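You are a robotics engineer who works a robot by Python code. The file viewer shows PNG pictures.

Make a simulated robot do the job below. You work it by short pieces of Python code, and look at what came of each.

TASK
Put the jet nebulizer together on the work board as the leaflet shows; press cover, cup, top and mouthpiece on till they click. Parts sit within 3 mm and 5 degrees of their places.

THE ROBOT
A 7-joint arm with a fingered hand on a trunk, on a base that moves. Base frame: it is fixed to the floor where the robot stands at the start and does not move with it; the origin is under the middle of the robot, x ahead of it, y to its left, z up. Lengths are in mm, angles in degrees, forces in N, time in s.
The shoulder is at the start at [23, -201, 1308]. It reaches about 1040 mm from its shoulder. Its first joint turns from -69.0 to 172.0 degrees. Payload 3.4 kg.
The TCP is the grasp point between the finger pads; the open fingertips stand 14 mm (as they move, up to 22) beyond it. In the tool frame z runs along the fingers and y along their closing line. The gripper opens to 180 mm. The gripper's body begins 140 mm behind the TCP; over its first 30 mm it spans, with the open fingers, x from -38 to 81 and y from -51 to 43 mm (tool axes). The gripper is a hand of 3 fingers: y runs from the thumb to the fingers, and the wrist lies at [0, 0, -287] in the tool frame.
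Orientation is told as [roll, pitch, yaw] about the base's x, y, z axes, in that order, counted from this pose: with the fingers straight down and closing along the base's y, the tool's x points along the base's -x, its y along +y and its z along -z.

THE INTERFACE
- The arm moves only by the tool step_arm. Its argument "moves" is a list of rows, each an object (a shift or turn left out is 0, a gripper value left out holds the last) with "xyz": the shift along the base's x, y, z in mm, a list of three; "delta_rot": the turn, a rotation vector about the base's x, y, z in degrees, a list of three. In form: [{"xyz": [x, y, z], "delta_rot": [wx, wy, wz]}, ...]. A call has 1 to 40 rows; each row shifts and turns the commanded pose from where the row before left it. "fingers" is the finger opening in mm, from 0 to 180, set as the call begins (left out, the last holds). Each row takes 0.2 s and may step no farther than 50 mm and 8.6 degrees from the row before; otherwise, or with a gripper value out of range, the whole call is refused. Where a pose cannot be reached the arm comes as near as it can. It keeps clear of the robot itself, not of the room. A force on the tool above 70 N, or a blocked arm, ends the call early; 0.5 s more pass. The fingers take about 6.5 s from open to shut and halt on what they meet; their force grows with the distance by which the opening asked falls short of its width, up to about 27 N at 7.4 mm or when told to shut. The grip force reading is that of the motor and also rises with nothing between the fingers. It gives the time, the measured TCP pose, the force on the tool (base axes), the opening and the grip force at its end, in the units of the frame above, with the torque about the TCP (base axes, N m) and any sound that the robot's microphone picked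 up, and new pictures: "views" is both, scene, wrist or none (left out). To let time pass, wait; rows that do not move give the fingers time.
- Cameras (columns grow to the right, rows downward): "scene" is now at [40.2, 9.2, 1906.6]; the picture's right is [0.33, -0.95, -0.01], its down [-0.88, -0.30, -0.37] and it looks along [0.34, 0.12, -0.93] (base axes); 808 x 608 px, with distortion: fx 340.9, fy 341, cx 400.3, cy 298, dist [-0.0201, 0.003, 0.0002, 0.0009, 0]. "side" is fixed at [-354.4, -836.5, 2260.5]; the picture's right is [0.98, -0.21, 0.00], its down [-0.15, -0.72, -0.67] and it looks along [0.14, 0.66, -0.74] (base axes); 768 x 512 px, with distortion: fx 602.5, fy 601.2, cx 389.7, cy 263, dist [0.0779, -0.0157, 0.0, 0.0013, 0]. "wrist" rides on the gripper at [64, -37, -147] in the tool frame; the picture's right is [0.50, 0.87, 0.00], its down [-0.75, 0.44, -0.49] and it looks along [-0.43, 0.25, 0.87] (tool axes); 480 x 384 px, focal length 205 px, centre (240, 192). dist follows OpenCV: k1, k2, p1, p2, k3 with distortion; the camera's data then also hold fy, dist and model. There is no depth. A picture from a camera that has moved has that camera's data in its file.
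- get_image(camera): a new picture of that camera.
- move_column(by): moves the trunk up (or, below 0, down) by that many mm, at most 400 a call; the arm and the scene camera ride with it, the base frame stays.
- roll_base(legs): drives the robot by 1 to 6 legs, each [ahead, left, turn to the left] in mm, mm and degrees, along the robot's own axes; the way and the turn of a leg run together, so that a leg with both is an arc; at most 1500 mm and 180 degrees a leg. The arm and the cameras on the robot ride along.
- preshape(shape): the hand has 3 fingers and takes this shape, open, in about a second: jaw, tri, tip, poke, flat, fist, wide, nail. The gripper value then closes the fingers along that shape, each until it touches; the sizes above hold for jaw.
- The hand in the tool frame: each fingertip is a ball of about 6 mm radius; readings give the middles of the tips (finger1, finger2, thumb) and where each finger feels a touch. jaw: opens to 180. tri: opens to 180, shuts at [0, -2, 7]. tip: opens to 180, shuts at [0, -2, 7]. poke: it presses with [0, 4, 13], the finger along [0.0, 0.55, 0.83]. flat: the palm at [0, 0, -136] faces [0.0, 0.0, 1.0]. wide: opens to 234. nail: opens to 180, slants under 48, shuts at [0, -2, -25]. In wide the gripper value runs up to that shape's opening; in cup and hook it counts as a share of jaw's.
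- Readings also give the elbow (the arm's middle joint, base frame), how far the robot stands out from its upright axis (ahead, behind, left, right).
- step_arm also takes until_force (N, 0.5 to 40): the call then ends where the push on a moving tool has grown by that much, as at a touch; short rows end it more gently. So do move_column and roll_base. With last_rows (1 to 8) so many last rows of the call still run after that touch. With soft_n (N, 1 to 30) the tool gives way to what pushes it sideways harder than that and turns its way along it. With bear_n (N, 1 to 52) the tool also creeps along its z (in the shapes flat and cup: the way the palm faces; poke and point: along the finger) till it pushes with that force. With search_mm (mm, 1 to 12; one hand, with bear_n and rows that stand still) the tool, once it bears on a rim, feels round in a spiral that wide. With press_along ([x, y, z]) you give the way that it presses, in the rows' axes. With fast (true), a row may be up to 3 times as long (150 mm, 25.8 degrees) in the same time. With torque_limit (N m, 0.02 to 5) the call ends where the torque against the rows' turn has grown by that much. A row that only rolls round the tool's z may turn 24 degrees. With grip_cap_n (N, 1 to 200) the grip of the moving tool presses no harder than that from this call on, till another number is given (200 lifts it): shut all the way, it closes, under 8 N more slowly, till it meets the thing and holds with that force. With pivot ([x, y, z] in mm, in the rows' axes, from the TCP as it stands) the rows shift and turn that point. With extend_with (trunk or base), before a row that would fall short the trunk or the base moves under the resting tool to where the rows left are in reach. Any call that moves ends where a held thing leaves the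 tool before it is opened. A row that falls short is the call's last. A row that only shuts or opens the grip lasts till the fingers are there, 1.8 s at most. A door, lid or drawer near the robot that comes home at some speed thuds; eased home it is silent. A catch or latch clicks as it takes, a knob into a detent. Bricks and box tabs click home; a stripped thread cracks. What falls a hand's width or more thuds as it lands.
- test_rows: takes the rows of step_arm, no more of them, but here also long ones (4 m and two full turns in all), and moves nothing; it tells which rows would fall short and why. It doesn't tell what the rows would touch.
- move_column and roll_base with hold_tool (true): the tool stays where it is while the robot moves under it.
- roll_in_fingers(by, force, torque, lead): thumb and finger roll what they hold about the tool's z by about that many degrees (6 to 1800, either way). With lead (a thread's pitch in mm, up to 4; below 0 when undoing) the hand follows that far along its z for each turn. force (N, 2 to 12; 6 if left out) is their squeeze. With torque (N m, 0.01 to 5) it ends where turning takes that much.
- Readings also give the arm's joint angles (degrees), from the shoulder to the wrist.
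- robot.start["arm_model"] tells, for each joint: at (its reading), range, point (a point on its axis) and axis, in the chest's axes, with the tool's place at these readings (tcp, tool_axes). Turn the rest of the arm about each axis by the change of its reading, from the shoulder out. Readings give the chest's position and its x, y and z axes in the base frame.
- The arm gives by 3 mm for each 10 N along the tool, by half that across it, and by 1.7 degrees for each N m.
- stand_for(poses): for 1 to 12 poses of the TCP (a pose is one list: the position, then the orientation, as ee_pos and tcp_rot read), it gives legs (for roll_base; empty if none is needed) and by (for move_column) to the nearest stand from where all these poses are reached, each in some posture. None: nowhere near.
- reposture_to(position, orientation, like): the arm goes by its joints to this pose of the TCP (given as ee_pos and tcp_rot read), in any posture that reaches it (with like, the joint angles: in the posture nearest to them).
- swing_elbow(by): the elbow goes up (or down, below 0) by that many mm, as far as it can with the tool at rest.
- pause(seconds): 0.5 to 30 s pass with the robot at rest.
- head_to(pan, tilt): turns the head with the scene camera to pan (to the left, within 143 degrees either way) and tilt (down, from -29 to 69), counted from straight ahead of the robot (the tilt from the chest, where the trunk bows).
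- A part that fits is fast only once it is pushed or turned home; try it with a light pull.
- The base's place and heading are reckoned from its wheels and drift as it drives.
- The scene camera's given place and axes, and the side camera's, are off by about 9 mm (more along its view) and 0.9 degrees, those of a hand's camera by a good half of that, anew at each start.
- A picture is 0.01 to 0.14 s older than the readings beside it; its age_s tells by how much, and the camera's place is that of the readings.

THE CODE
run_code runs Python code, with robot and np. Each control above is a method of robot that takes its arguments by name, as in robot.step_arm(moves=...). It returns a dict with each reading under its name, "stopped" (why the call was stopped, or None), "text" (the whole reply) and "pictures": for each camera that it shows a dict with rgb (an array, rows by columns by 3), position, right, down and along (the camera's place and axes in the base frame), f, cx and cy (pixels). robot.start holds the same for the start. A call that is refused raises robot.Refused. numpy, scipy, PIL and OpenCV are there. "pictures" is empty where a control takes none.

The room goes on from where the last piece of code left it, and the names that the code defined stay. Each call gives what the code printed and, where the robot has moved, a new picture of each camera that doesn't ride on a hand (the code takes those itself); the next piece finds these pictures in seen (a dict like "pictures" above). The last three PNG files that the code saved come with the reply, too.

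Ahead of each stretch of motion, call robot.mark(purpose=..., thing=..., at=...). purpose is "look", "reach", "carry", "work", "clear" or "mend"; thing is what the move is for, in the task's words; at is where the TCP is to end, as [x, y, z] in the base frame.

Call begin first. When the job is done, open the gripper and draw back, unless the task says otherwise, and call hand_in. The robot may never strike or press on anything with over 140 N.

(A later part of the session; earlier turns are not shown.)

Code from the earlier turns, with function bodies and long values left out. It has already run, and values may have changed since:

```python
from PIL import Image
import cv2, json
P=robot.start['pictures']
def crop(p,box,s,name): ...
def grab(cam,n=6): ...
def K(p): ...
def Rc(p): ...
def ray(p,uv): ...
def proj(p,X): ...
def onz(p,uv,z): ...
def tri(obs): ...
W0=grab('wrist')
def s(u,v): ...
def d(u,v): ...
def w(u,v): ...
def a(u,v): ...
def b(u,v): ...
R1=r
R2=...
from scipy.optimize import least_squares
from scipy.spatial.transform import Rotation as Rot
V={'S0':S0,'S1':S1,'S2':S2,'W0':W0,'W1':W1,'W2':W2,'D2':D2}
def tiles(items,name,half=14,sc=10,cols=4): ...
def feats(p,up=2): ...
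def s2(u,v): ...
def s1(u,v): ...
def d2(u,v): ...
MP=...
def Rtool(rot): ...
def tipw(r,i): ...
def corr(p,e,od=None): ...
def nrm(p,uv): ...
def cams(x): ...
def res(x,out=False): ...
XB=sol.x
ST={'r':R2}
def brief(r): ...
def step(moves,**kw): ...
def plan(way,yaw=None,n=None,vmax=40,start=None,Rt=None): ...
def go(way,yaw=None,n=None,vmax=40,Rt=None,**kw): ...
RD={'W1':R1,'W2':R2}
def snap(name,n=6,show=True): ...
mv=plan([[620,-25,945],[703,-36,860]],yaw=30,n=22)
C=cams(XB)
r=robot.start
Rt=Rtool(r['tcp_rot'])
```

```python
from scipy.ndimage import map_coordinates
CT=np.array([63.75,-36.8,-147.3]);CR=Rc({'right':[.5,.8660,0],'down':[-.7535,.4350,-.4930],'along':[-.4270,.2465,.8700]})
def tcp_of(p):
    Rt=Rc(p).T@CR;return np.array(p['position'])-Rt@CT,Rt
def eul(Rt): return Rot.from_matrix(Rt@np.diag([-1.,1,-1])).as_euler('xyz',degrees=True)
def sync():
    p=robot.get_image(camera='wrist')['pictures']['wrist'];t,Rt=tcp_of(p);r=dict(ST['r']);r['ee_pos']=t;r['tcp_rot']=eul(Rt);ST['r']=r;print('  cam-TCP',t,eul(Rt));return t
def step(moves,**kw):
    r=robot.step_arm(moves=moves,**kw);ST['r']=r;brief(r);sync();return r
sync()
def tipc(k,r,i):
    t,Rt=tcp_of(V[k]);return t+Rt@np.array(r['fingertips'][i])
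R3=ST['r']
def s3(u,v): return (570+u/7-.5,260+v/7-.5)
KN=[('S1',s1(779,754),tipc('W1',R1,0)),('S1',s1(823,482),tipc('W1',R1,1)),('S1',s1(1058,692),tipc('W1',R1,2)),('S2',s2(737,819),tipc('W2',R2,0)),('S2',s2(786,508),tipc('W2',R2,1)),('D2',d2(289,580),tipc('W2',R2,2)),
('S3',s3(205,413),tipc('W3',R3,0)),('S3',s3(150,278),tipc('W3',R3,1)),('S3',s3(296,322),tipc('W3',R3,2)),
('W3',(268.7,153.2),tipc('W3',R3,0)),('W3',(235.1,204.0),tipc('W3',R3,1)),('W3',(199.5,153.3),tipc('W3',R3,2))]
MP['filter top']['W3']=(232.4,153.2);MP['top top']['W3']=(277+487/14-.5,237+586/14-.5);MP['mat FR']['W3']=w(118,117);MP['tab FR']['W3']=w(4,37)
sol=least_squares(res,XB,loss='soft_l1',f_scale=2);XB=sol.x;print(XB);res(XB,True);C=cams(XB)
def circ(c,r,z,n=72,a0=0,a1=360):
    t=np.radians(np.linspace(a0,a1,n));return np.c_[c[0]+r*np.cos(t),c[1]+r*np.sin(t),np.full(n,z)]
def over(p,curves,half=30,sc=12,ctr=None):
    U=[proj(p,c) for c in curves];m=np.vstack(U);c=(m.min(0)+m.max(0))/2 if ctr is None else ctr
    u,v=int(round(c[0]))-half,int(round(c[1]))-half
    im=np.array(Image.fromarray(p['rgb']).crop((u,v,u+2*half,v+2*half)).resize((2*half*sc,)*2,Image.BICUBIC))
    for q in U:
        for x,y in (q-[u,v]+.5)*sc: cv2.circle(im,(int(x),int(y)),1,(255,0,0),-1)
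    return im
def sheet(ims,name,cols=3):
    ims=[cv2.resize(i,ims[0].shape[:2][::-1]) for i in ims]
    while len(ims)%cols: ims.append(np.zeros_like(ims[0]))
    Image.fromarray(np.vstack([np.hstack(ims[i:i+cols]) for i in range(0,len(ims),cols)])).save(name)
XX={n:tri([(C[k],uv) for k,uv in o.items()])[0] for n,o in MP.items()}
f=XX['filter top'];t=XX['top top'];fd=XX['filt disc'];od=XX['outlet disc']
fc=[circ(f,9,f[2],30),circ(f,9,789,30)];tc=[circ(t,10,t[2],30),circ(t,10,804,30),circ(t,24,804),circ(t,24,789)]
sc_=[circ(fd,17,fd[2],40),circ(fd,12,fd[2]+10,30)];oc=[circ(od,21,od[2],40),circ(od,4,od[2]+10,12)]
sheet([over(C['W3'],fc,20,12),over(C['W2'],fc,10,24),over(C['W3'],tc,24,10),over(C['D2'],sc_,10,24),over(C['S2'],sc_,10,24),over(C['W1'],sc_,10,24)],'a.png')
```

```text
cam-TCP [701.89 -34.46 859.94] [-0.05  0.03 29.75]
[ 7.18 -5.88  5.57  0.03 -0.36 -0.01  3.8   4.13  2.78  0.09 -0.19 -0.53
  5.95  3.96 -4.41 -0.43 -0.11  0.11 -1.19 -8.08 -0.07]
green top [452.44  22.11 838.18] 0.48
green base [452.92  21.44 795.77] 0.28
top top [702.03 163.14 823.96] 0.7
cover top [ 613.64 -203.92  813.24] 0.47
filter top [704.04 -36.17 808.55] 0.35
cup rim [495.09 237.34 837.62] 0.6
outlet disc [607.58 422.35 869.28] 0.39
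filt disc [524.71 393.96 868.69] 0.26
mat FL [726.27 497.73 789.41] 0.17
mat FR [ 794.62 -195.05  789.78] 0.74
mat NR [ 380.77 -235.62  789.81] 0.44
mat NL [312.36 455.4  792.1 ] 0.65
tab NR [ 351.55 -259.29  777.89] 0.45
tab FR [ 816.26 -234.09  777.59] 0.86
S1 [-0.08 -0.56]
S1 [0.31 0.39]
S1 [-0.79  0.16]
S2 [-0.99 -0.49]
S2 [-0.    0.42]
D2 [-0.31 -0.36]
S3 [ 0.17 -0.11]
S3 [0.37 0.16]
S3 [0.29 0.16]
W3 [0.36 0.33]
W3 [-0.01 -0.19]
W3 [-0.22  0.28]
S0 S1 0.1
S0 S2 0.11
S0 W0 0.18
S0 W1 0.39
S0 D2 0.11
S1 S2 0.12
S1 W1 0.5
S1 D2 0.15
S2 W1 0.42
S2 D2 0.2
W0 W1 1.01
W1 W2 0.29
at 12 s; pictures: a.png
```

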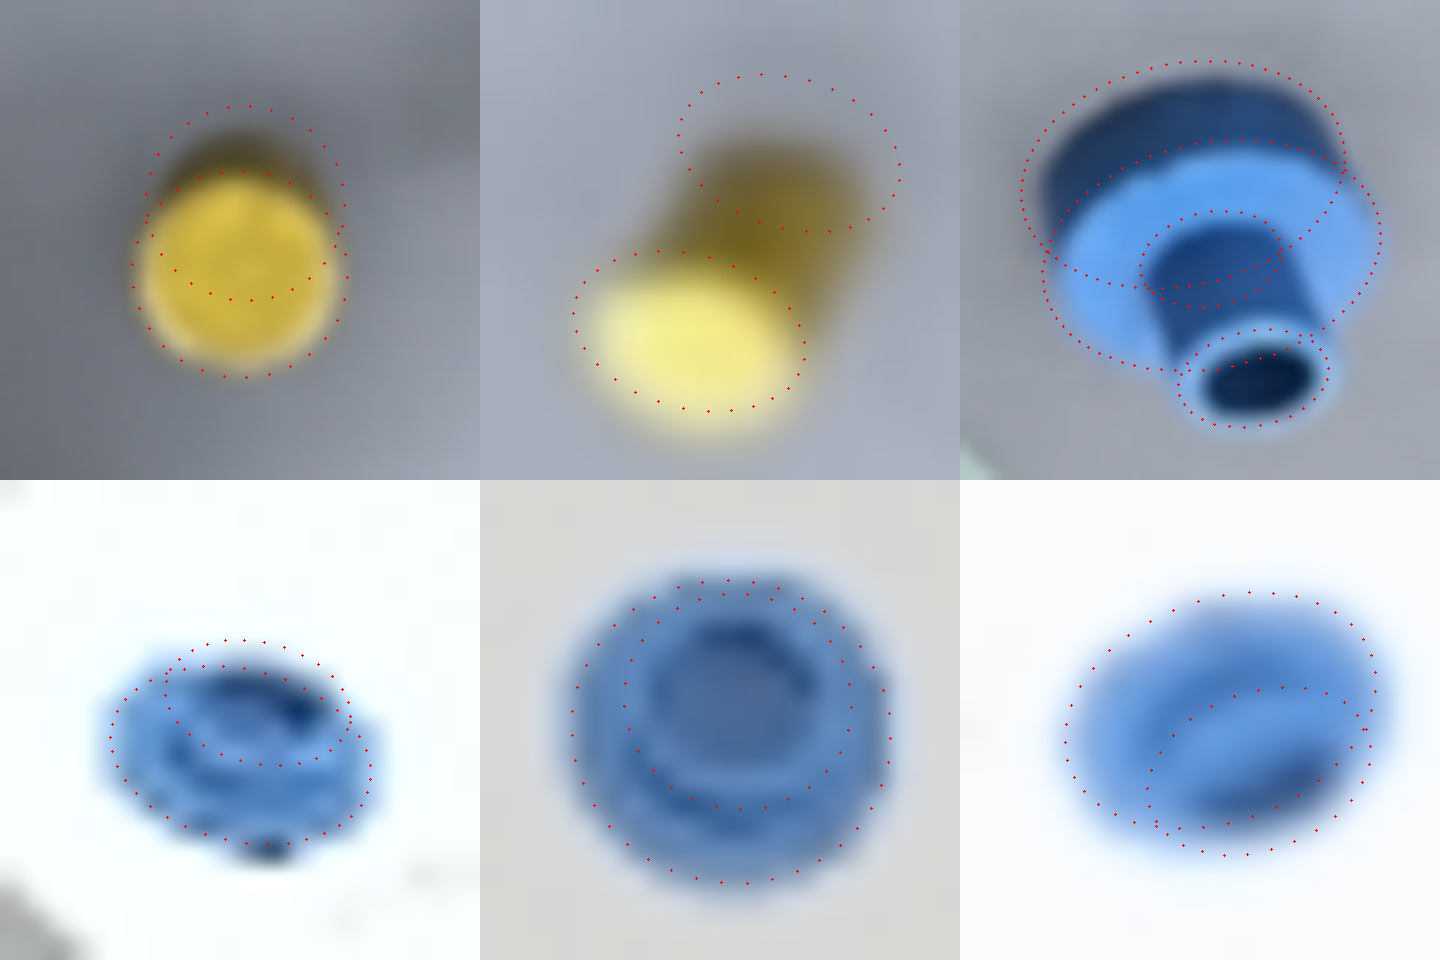

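```python
def hold(n): return [{'xyz':[0,0,0]} for _ in range(n)]
f=onz(C['W3'],(232.4,153.2),808);print(f)
robot.mark(purpose="reach",thing="filter",at=[f[0],f[1],811])
go([[f[0],f[1],811]],yaw=30,n=7,fingers=28)
snap('W4',show=False);V['S4']=grab('scene')
C=cams(XB)
fc=[circ(f,8.2,808,30),circ(f,8.2,792,30)]
sheet([over(C['W4'],fc+[np.array([tipc('W4',ST['r'],i) for i in range(3)])],45,8),over(C['S4'],fc,20,18)],'a.png',2)
```

```text
[704.06 -36.38 808.  ]
{'stopped': None, 'time_s': 13.6, 'ee_pos': [703.3, -35.7, 810.9], 'tcp_rot': [0.1, 0.2, 30.3], 'ft_force': [0.2, 0.4, -0.1], 'torque': [-0.05, 0.05, 0.0], 'finger_gap': 27.8, 'finger_force': 0.1, 'fingertips': [[17.3, 10.0, 7.1], [-17.5, 10.0, 7.0], [0.1, -20.8, 7.3]], 'joint angles': [-46.0, 136.7, 23.4, 71.3, -49.9, 63.6, 63.4]}
  >> joints allow a turn about the tool's z of: [120.0, -240.0]
  cam-TCP [702.51 -36.71 810.84] [ 0.12  0.03 30.34]
at 14 s; pictures: scene, side, a.png
```

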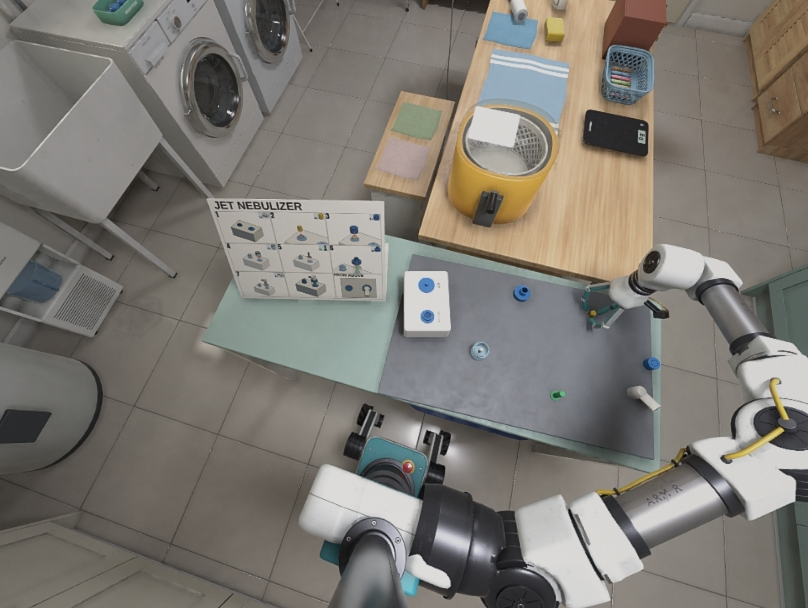

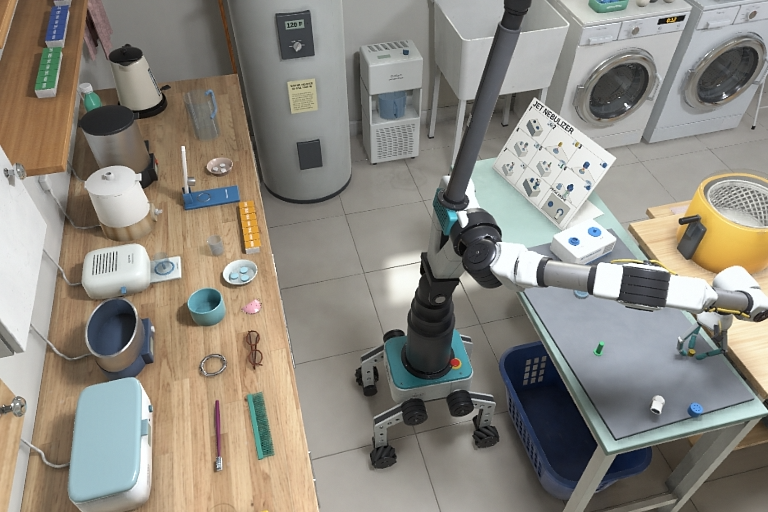

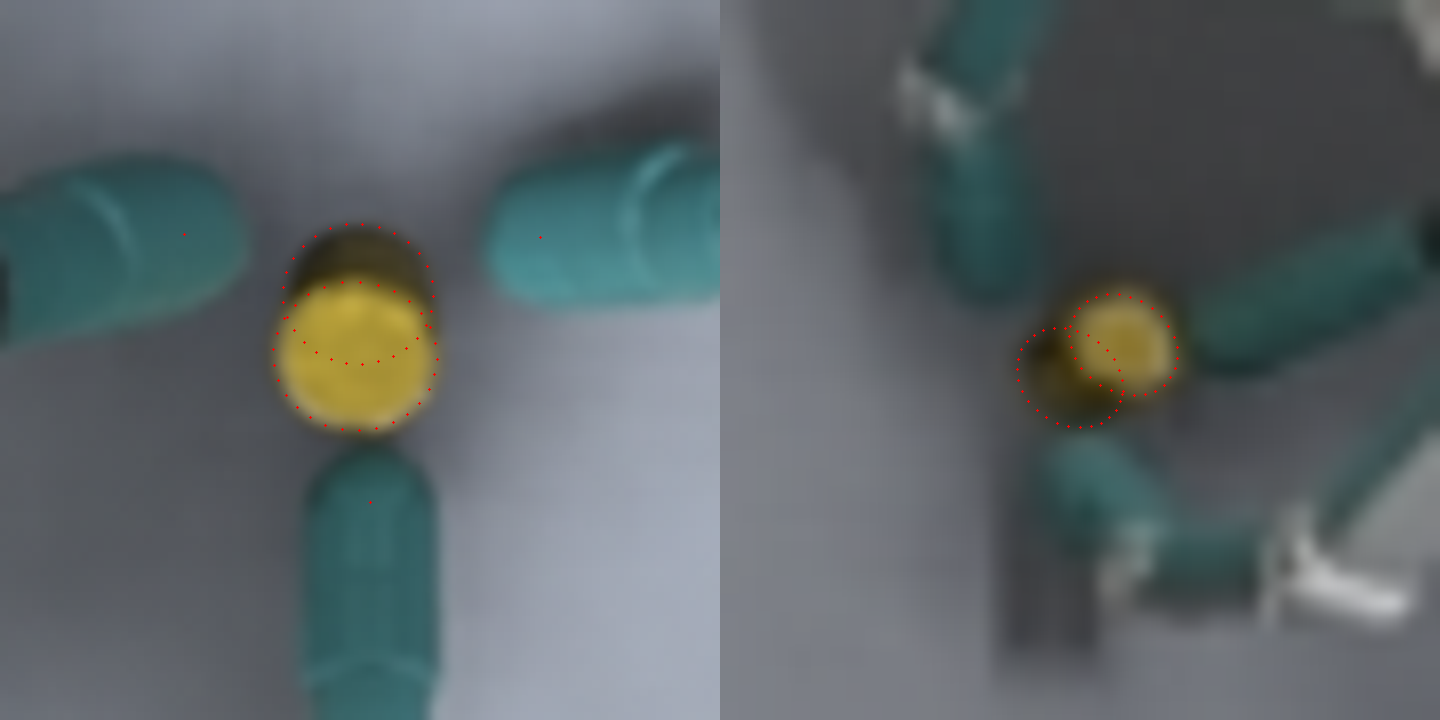

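```python
step([{'xyz':[1.3,.3,0]}]+hold(4),fingers=0,grip_cap_n=7)
snap('W5',show=False);C=cams(XB)
sheet([over(C['W5'],fc+[np.array([tipc('W5',ST['r'],i) for i in range(3)])],35,10)],'a.png',1)
```

```text
{'stopped': None, 'time_s': 14.8, 'ee_pos': [706.1, -35.1, 810.4], 'tcp_rot': [0.1, 0.2, 30.3], 'ft_force': [1.2, 0.3, 0.7], 'torque': [0.02, -0.05, -0.03], 'finger_gap': 13.3, 'finger_force': 7.4, 'fingertips': [[12.9, 7.2, 6.1], [-10.8, 6.5, 6.3], [-0.1, -11.1, 6.6]], 'joint angles': [-46.2, 136.9, 23.5, 70.9, -49.7, 63.7, 63.2]}
  >> mean force: [-0.16, -0.16, 0.14]
  >> touch: [[8.1, 4.5, 6.6], [-5.7, 4.2, 7.1], [2.1, -6.8, 7.5]]
  >> joints allow a turn about the tool's z of: [120.0, -240.0]
  cam-TCP [704.96 -35.16 810.21] [ 0.05  0.2  30.21]
at 15 s; pictures: scene, side, a.png
```

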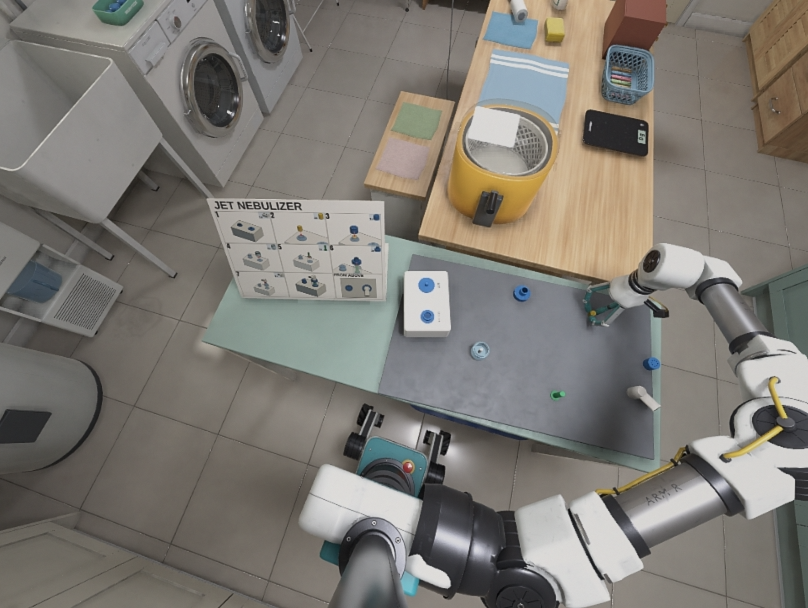

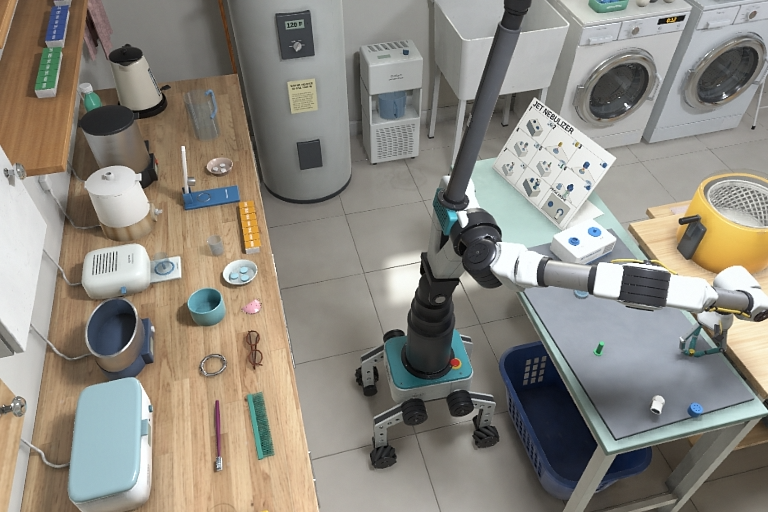

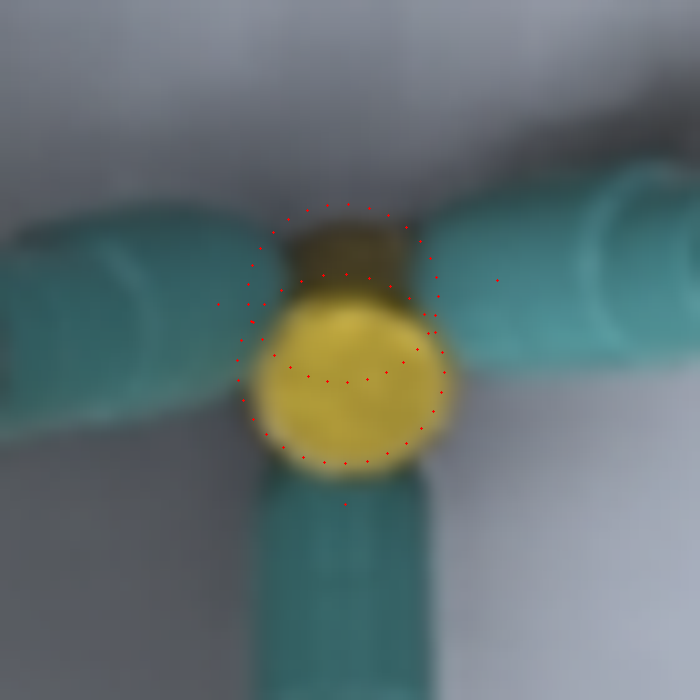

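```python
robot.mark(purpose="carry",thing="filter",at=[524.7,394,890])
mv=plan([[705,-35,930],[560,310,965],[525,394.5,955]],yaw=30,n=22)
print(robot.test_rows(moves=mv)['text'])
step(mv);snap('W6');V['S6']=grab('scene');C=cams(XB)
sheet([over(C['W6'],sc_,40,9),over(C['W6'],oc,30,12)],'a.png',2)
```

```text
would fall short: row 17, 18, 19, 20, 21 (row 17: joint 1, 2 at its end (1 is at the shoulder); short by 11.0 mm and 0.0 degrees; another posture of the arm reaches the last pose; with extend_with the robot looks for a place from which the rows are in reach)
fingertips at the last pose, as now bent (base frame): [[512.0, 394.0, 949.0], [532.0, 404.0, 950.0], [532.0, 384.0, 949.0]]
{'stopped': None, 'time_s': 18.8, 'ee_pos': [560.5, 314.2, 964.0], 'tcp_rot': [0.6, -0.2, 29.8], 'ft_force': [1.0, -0.7, 0.3], 'torque': [0.01, 0.0, -0.02], 'finger_gap': 13.4, 'finger_force': 6.9, 'fingertips': [[12.9, 7.2, 6.1], [-10.8, 6.5, 6.3], [-0.1, -11.1, 6.6]], 'joint angles': [-51.5, 147.8, 73.9, 98.9, -66.1, 86.2, 122.6]}
  >> touch: [[9.3, 3.9, 6.9], [-5.6, 4.1, 7.1], [1.8, -6.5, 7.1]]
  >> out of reach, approached as far as the arm can: row 17 (row 17: joint 2 at its end (1 is at the shoulder); short by 14.0 mm and 0.0 degrees)
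  >> joints allow a turn about the tool's z of: [40.0, -290.0]
  cam-TCP [559.08 313.59 963.29] [ 0.58 -0.01 29.91]
at 19 s; pictures: scene, side, w.png, a.png
```

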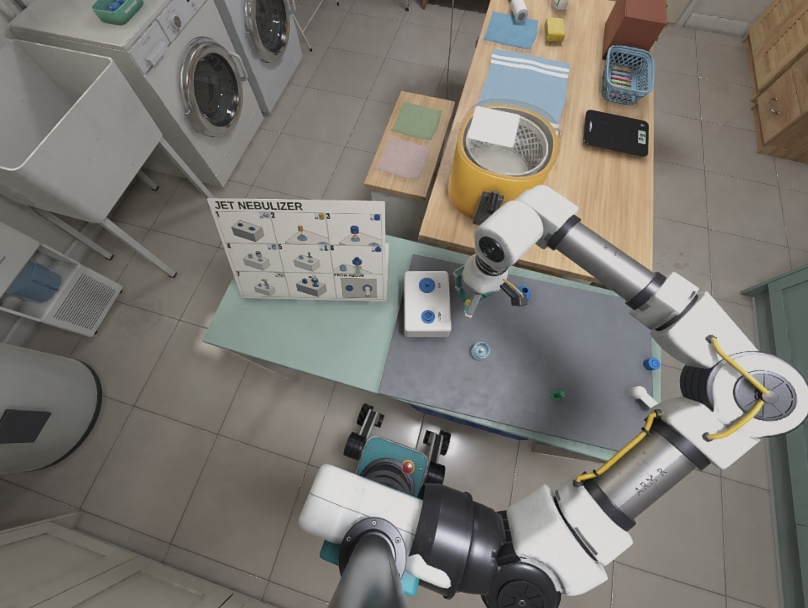

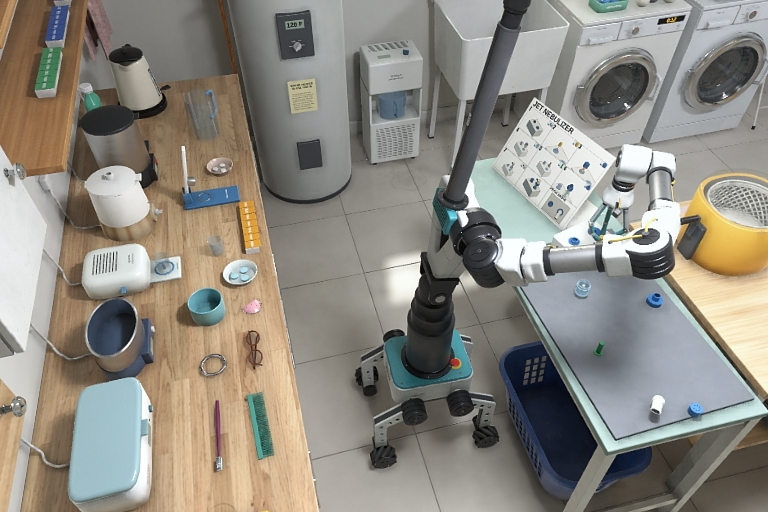

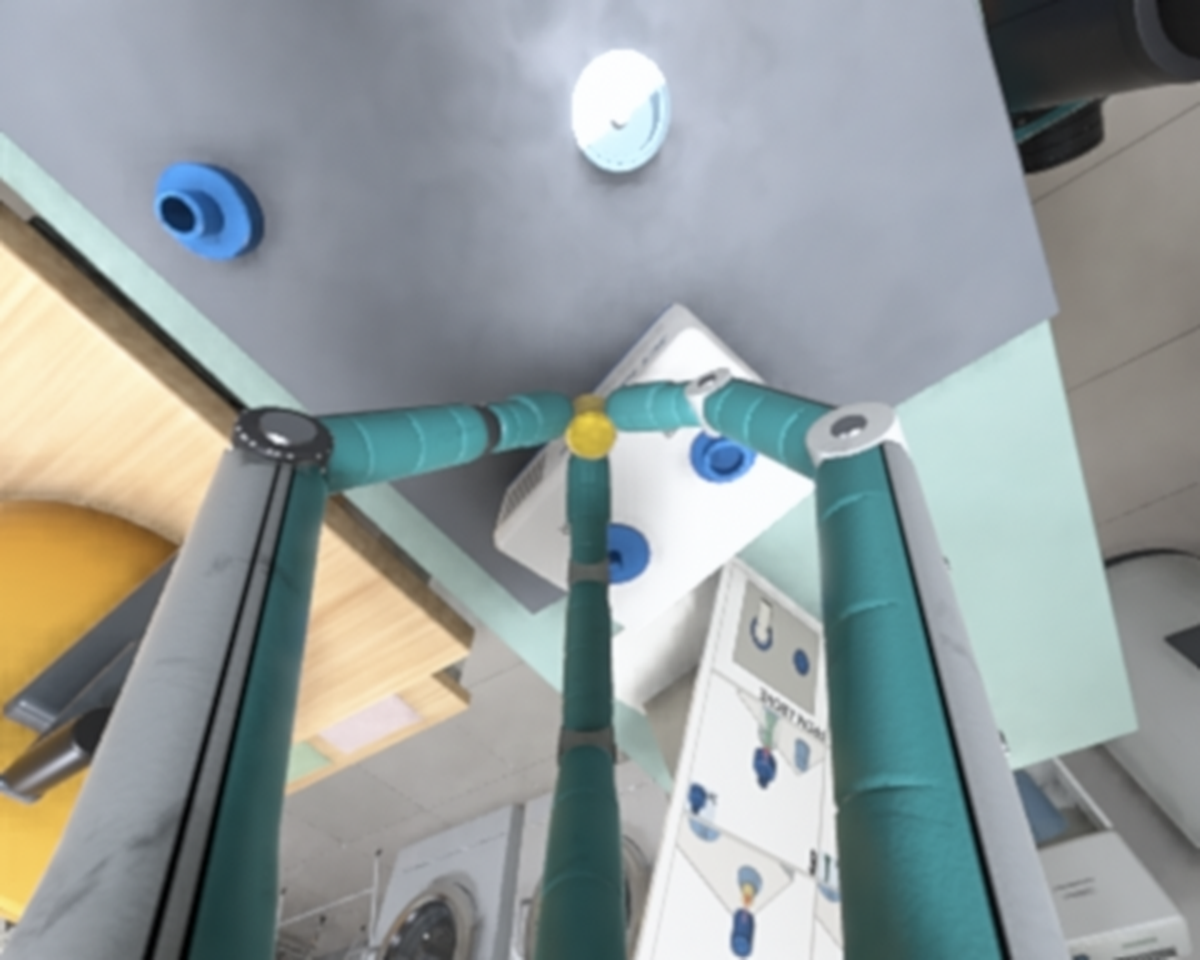

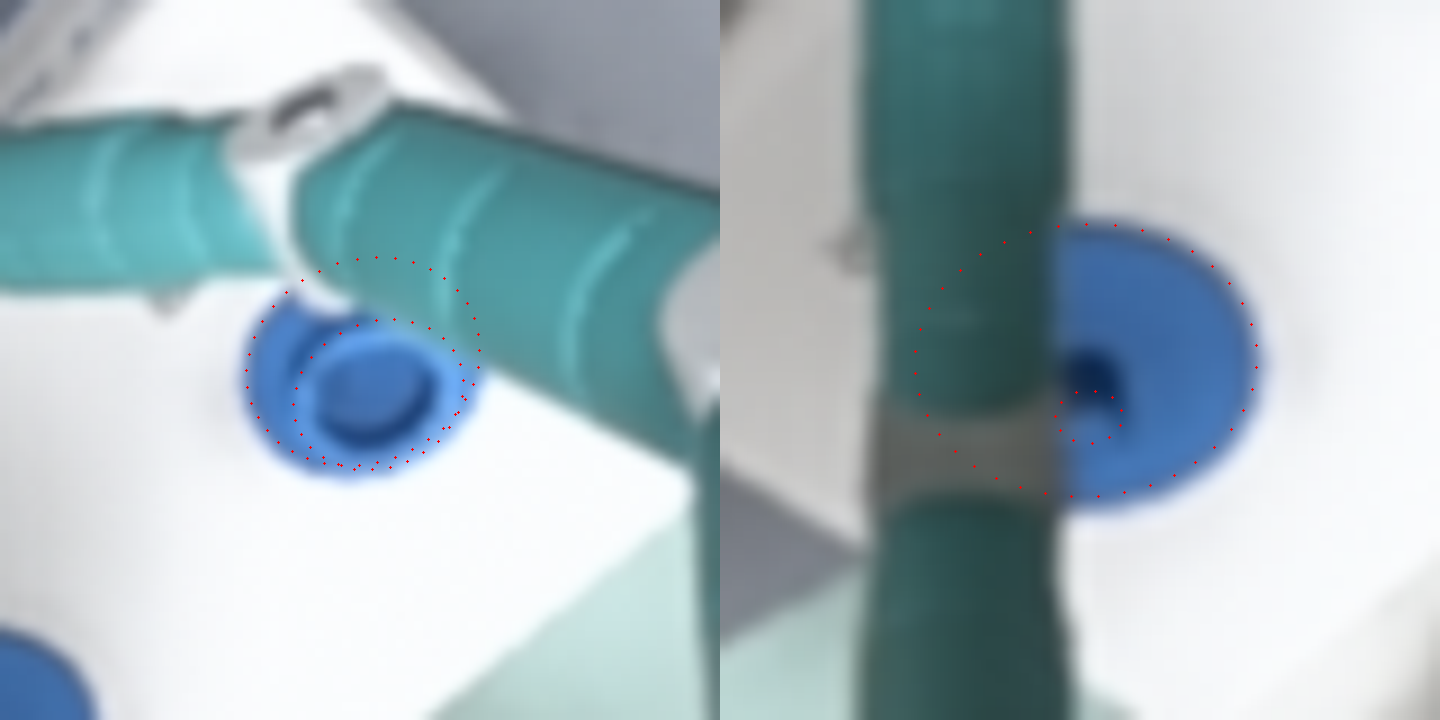

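```python
AM=robot.start['arm_model'];Q0=np.array(AM['at']);RG=np.array(AM['range'])
AX=[np.array(a_)/np.linalg.norm(a_) for a_ in AM['axis']];PT=[np.array(p_) for p_ in AM['point']]
def rod(a,t):
    Kx=np.array([[0,-a[2],a[1]],[a[2],0,-a[0]],[-a[1],a[0],0]]);return np.eye(3)+np.sin(t)*Kx+(1-np.cos(t))*Kx@Kx
def fk(q):
    R=np.eye(3);t=np.zeros(3)
    for i in range(7):
        Ri=rod(AX[i],np.radians(q[i]-Q0[i]));t=t+R@(PT[i]-Ri@PT[i]);R=R@Ri
        if i==2: el=R@PT[3]+t
    return R@np.array(AM['tcp'])+t,R@np.array(AM['tool_axes']).T,el
r=ST['r'];cp=np.array(r['chest position']);ca=np.array(r['chest axes']).T;print(r['text'])
p_,R_,el=fk(r['joint angles']);print(cp+ca@p_,eul(ca@R_),cp+ca@el)
def ik(pos,yaw,cp,ca,q0,wt=.02):
    pc=ca.T@(np.array(pos)-cp);Rr=ca.T@Rtool([0,0,yaw])
    def f_(q):
        p,R,_=fk(q);m=np.minimum(q-RG[:,0],RG[:,1]-q)
        return np.r_[p-pc,np.degrees(Rot.from_matrix(R@Rr.T).as_rotvec())*5,wt*np.maximum(0,30-m),.002*(q-q0)]
    s_=least_squares(f_,q0,max_nfev=60);return s_.x,np.linalg.norm(s_.fun[:6])
need={'sock':([525,394,950],30),'out':([607,422,910],30),'outH':([607,422,1030],60),'cover':([613,-204,812],30),'coverH':([613,-204,900],30),'mouth':([520,-170,830],18),'top':([702,163,810],30),'cup':([495,237,830],30),'green':([452,22,840],30)}
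b0=np.array([50,364.7,0])
for dx,dy,th in [(0,170,0),(0,130,8),(-10,120,12),(-20,120,15)]:
    Z=Rot.from_euler('z',th,degrees=True).as_matrix();c2=b0+[dx,dy,0]+Z@(cp-b0);print('--',dx,dy,th,'wheel',b0+[dx,dy,0]+Z@[256,-215,0])
    for k,(p_,y_) in need.items():
        q,e=ik(p_,y_,c2,Z@ca,np.array([-40,130,50,90,-60,75,100.]));print(k,q.round(0),round(e,1))
```

```text
time_s: 18.8
ee_pos: [560.5, 314.2, 964.0]
tcp_rot: [0.6, -0.2, 29.8]
ft_force: [1.0, -0.7, 0.3]
torque: [0.01, 0.0, -0.02]
finger_gap: 13.4
finger_force: 6.9
shape: jaw
fingertips: [[12.9, 7.2, 6.1], [-10.8, 6.5, 6.3], [-0.1, -11.1, 6.6]]
touch: [[9.3, 3.9, 6.9], [-5.6, 4.1, 7.1], [1.8, -6.5, 7.1]]
joint angles: [-51.5, 147.8, 73.9, 98.9, -66.1, 86.2, 122.6]
elbow: [425.6, -15.4, 1262.2]
out of reach, approached as far as the arm can: row 17 (row 17: joint 2 at its end (1 is at the shoulder); short by 14.0 mm and 0.0 degrees)
joints allow a turn about the tool's z of: [40.0, -290.0]
trunk travel left (down, up): [-214.0, 328.0]
robot x, y, heading: [50.0, 364.6, 0.0]
stands out: [619.0, 269.0, 256.0, 462.0]
chest position: [104.0, 358.0, 1107.5]
chest axes: [[0.9846, 0.0009, -0.1748], [-0.0003, 1.0, 0.0034], [0.1748, -0.0033, 0.9846]]
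head pan, tilt: [19.1, 68.6]
[556.96 319.92 964.58] [ 0.31  0.01 30.  ] [ 427.14  -13.91 1261.22]
-- 0 170 0 wheel [306.  319.7   0. ]
sock [-41. 134.  61. 110. -65.  82. 116.] 0.0
out [-48. 144.  57.  96. -65.  76. 109.] 0.0
outH [-41. 145.  64.  89. -59.  89.  76.] 0.0
cover [-56. 126.  -5.  31. -15.  74.  11.] 0.0
coverH [-49. 127.  -6.  26. -19.  83.  12.] 0.0
mouth [-31.  97.  33.  60. -81.  86.  46.] 0.0
top [-51. 134.  34.  72. -58.  67.  69.] 0.0
cup [-36. 112.  39. 117. -80.  76. 101.] 0.0
green [-39.  81.  58. 104. -94. 100.  66.] 0.0
-- 0 130 8 wheel [333.43 317.42   0.  ]
sock [-40. 130.  60. 114. -66.  83. 123.] 0.0
out [-45. 139.  55. 100. -66.  77. 116.] 0.0
outH [-39. 140.  62.  93. -60.  90.  83.] 0.0
cover [-37. 104.  20.  44. -63.  79.  27.] 0.0
coverH [-24. 108.  12.  42. -63.  86.  27.] 0.0
mouth [ -39.   79.   62.   71. -101.   99.   51.] 0.0
top [-43. 125.  29.  80. -63.  67.  77.] 0.0
cup [-36. 101.  43. 123. -85.  83. 109.] 0.0
green [-45.  69.  69. 111. -97. 106.  70.] 0.0
-- -10 120 12 wheel [335.11 327.62   0.  ]
sock [-38. 126.  59. 114. -67.  84. 125.] 0.0
out [-44. 135.  54. 100. -67.  77. 117.] 0.0
outH [-38. 136.  61.  93. -61.  91.  84.] 0.0
cover [-36.  96.  35.  45. -79.  85.  30.] 0.0
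coverH [-10. 104.   4.  43. -69.  89.  28.] 0.0
mouth [ -42.   74.   69.   72. -104.  102.   51.] 0.0
top [-40. 121.  26.  81. -64.  68.  78.] 0.0
cup [-29.  97.  38. 123. -86.  86. 110.] 0.0
green [-47.  65.  73. 112. -98. 107.  70.] 0.0
-- -20 120 15 wheel [332.92 343.28   0.  ]
sock [-37. 123.  57. 114. -68.  86. 125.] 0.0
out [-43. 132.  52. 100. -67.  78. 117.] 0.0
outH [-36. 133.  59.  93. -61.  92.  84.] 0.0
cover [-34.  92.  38.  43. -85.  87.  29.] 0.0
coverH [ -2. 105. -11.  42. -63.  87.  26.] 0.0
mouth [ -43.   72.   73.   71. -107.  103.   50.] 0.0
top [-37. 118.  24.  80. -66.  69.  77.] 0.0
cup [-33.  91.  44. 123. -89.  91. 109.] 0.0
green [-48.  62.  76. 111. -98. 108.  69.] 0.0
at 19 s; pictures: none, as the robot has not moved
```

```python
robot.mark(purpose="carry",thing="filter",at=[524.7,394,890])
r=robot.roll_base(legs=[[-8,122,12]],hold_tool=True);ST['r']=r;print(r['text']);sync()
snap('W7');V['S7']=grab('scene')
```

```text
time_s: 21.9
ee_pos: [561.0, 308.9, 963.2]
tcp_rot: [0.1, -0.5, 29.7]
ft_force: [-0.1, 0.0, 0.5]
torque: [0.01, 0.02, 0.02]
finger_gap: 13.4
finger_force: 6.8
shape: jaw
fingertips: [[12.9, 7.2, 6.1], [-10.8, 6.5, 6.3], [-0.1, -11.1, 6.6]]
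touch: [[9.6, 3.8, 6.6], [-5.6, 3.3, 7.0], [0.8, -6.7, 7.1]]
joint angles: [-55.5, 115.3, 82.1, 107.2, -76.0, 100.3, 115.1]
elbow: [382.7, 7.4, 1180.6]
trunk travel left (down, up): [-213.0, 329.0]
robot x, y, heading: [30.8, 481.4, 12.0]
stands out: [580.0, 286.0, 260.0, 616.0]
chest position: [83.6, 485.6, 1106.0]
chest axes: [[0.9632, 0.2039, -0.1749], [-0.2063, 0.9785, 0.0046], [0.1721, 0.0316, 0.9846]]
head pan, tilt: [19.1, 68.6]
  cam-TCP [559.61 308.91 961.33] [ 0.14 -0.21 29.82]
at 22 s; pictures: scene, side, w.png
```

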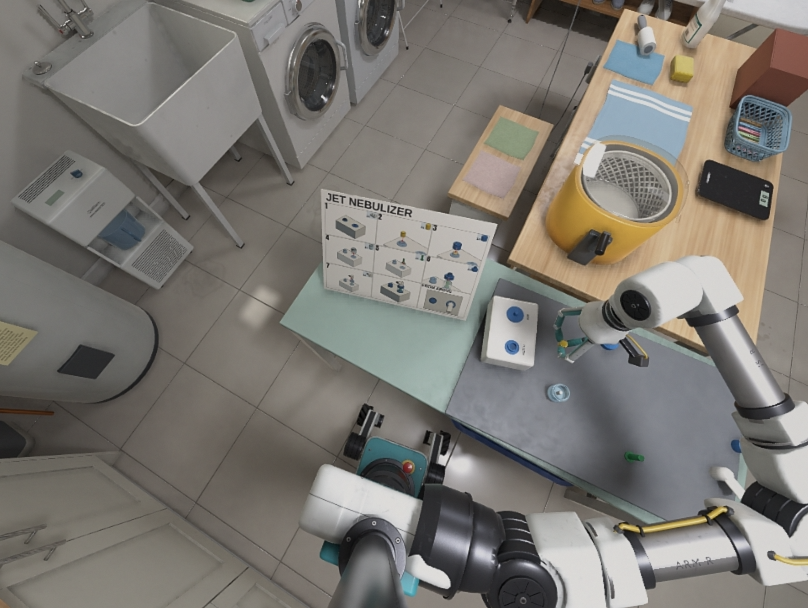

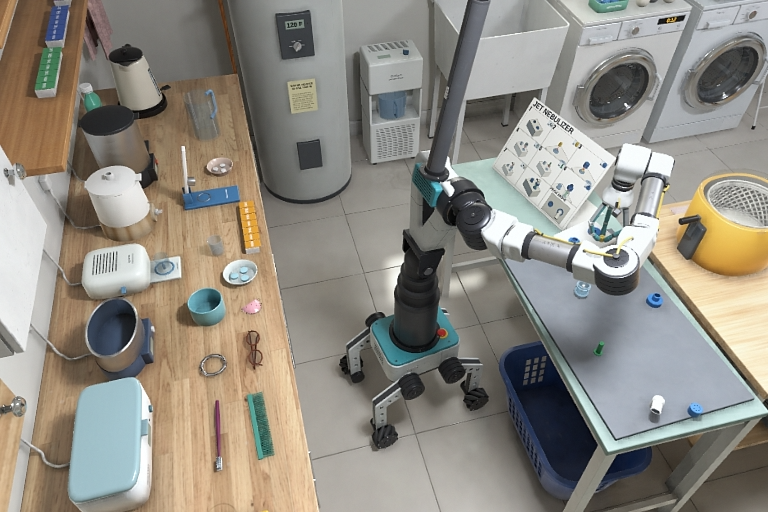

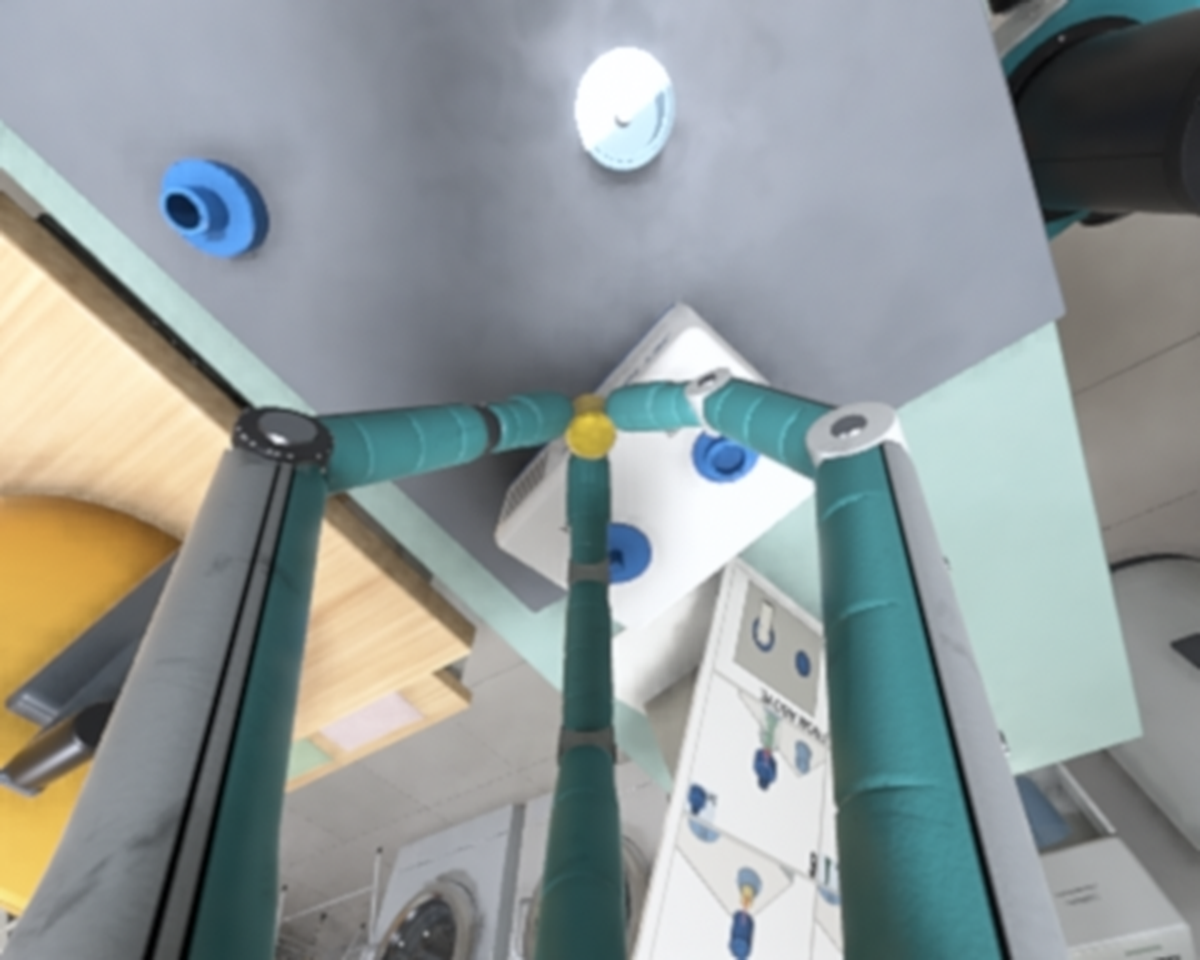

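```python
C=cams(XB)
def edgefit(p,c,r,z,sign,a0=0,a1=360,n=60,rng=2.0,chan=None,fixr=False,mask=None,it=3):
    """fit a level circle at height z to the brightness edge; sign=+1: brighter outside"""
    img=p['rgbf'];g=img.mean(2) if chan is None else chan(img)
    c=np.array(c[:2],float);t=np.radians(np.linspace(a0,a1,n,endpoint=False));D=np.c_[np.cos(t),np.sin(t)]
    for _ in range(it):
        rs=r+np.linspace(-rng,rng,41);Pq=[];wt=[]
        for dv in D:
            uv=proj(p,np.c_[c+rs[:,None]*dv,np.full(len(rs),z)])
            if mask is not None and map_coordinates(mask.astype(float),uv[:,::-1].T,order=1).max()>.1: continue
            v=map_coordinates(g,uv[:,::-1].T,order=3);gr=np.gradient(v)*sign;i=gr.argmax()
            if 0<i<40 and gr[i]>0: Pq.append(c+rs[i]*dv);wt.append(gr[i])
        Pq=np.array(Pq);wt=np.sqrt(np.minimum(np.array(wt)/np.median(wt),1))
        s_=least_squares(lambda x:wt*(np.linalg.norm(Pq-x[:2],axis=1)-(r if fixr else x[2])),np.r_[c,r],loss='soft_l1',f_scale=.2)
        c=s_.x[:2];r=r if fixr else s_.x[2]
    return c,round(float(r),2),len(Pq),round(float(np.std(s_.fun)),2)
def teal(p):
    a_=p['rgbf'];m=(a_[...,1]>a_[...,0]+18)&(a_[...,2]<a_[...,1]+14)&(a_[...,2]>a_[...,1]-20);return cv2.dilate(m.astype(np.uint8),np.ones((3,3)))>0
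red=lambda a_:a_[...,0]
for k in ['W6','W7','S2','S6','S7']:
    m=teal(C[k]) if k[0]=='W' else None
    off=np.array([0,-3,0]) if k[1]=='7' else 0
    print(k,'disc',edgefit(C[k],fd+off,17.5,869,1,chan=red,mask=m,rng=3.5),'out',edgefit(C[k],od+off,22,869,1,chan=red,mask=m,rng=3.5))
    if k[0]=='W': print('   hole',edgefit(C[k],fd+off,9,878,1,mask=m),'top',edgefit(C[k],t+off,8,824,1,rng=3))
sheet([over(C['W7'],sc_,25,14),over(C['W7'],tc,30,12)],'a.png',2)
```

```text
W6 disc (array([524.84, 394.89]), 18.05, 33, 0.2) out (array([609.17, 422.8 ]), 22.87, 31, 0.18)
   hole (array([525.29, 394.35]), 8.58, 56, 0.21) top (array([703.01, 162.77]), 7.77, 60, 0.13)
W7 disc (array([525.09, 388.78]), 17.84, 33, 0.2) out (array([608.65, 416.25]), 22.55, 33, 0.16)
   hole (array([523.03, 390.1 ]), 10.53, 40, 0.8) top (array([700.74, 157.51]), 7.63, 60, 0.14)
S2 disc (array([524.61, 394.09]), 17.67, 60, 0.37) out (array([607.63, 422.59]), 21.57, 60, 0.38)
S6 disc (array([524.8 , 394.15]), 17.93, 60, 0.3) out (array([607.53, 422.62]), 21.93, 60, 0.28)
S7 disc (array([525.84, 389.92]), 18.06, 60, 0.33) out (array([608.65, 418.05]), 22.13, 60, 0.29)
at 22 s; pictures: a.png
```

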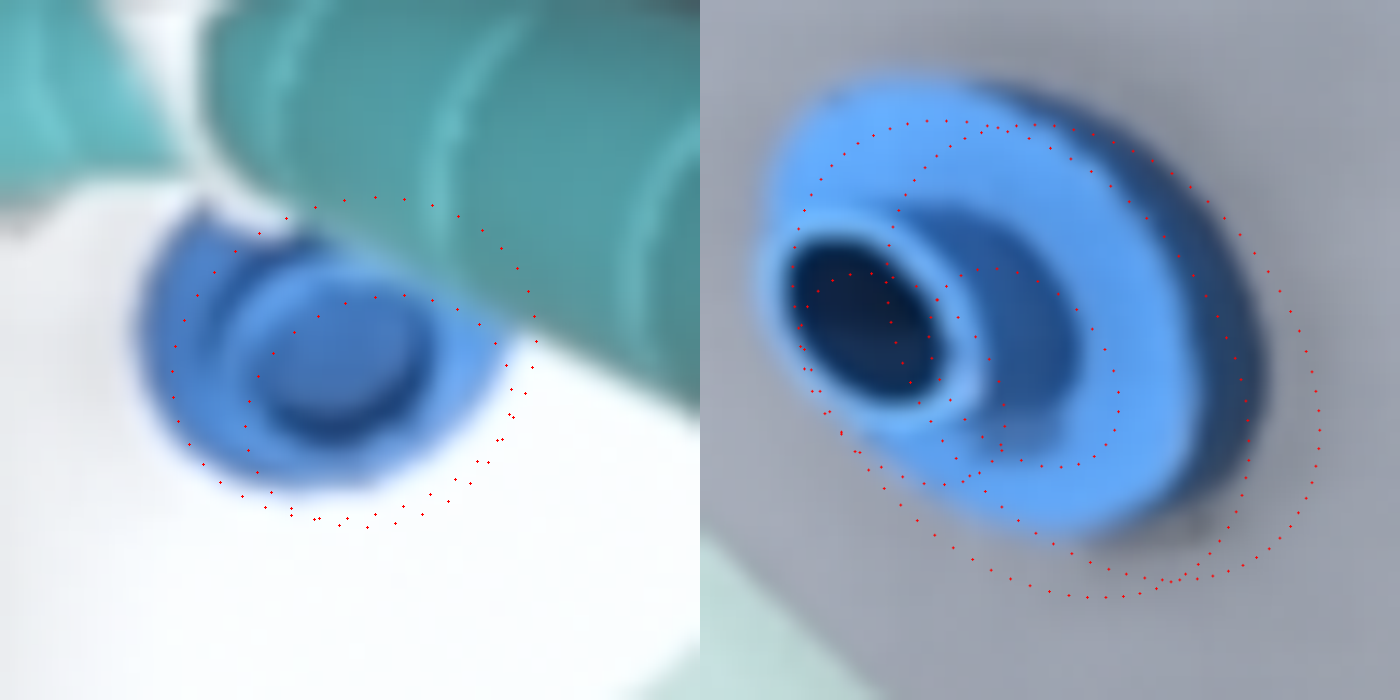

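```python
def circum(P_):
    P_=np.array(P_)[:,:2];A=2*(P_[1:]-P_[0]);b_=(P_[1:]**2).sum(1)-(P_[0]**2).sum();c=np.linalg.solve(A,b_);return c,np.linalg.norm(P_[0]-c)
def safe(way,yaw=None,n=None,vmax=40,Rt=None,**kw):
    mv=plan(way,yaw,n,vmax,Rt=Rt);tx=robot.test_rows(moves=mv)['text']
    if not tx.startswith('every row'): print(tx);raise RuntimeError('not in reach')
    return step(mv,**kw)
yel=lambda a_:a_[...,2]-a_[...,0]
tp,Rt=tcp_of(V['W7']);cc,rr=circum(ST['r']['fingertips']);print(cc,rr,Rt@np.r_[cc,0])
e=edgefit(C['W7'],tp+Rt@np.r_[cc,0],8,tp[2]-2.3,1,-30,150,chan=yel);print(e,e[0]-tp[:2])
off=(Rt@np.r_[cc,0])[:2]
safe([[525.2-off[0],389-off[1],945]],yaw=30,n=8)
snap('W8');C=cams(XB)
sk=np.array([525.2,389]);sc_=[circ(sk,18,869,40),circ(sk,8.6,878,30)]
sheet([over(C['W8'],sc_,35,14)],'a.png',1)
```

```text
[1.2  1.74] 12.90910927772289 [-1.91  0.92 -0.  ]
(array([558.87, 309.63]), 7.42, 60, 0.08) [-0.73  0.72]
{'stopped': None, 'time_s': 24.1, 'ee_pos': [526.8, 387.7, 948.0], 'tcp_rot': [0.2, -0.3, 29.8], 'ft_force': [-0.5, 0.6, -0.3], 'torque': [0.02, -0.01, -0.04], 'finger_gap': 14.3, 'finger_force': 6.9, 'fingertips': [[11.9, 5.8, 6.5], [-8.9, 6.1, 8.0], [-0.1, -11.1, 6.6]], 'joint angles': [-47.3, 125.4, 69.8, 112.4, -70.7, 89.6, 126.6]}
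  >> touch: [[8.8, 4.2, 6.3], [-5.8, 3.7, 7.2], [1.0, -7.6, 7.1]]
  >> joints allow a turn about the tool's z of: [50.0, -300.0]
  cam-TCP [526.03 387.78 947.38] [ 0.01 -0.33 29.82]
at 24 s; pictures: scene, side, w.png, a.png
```

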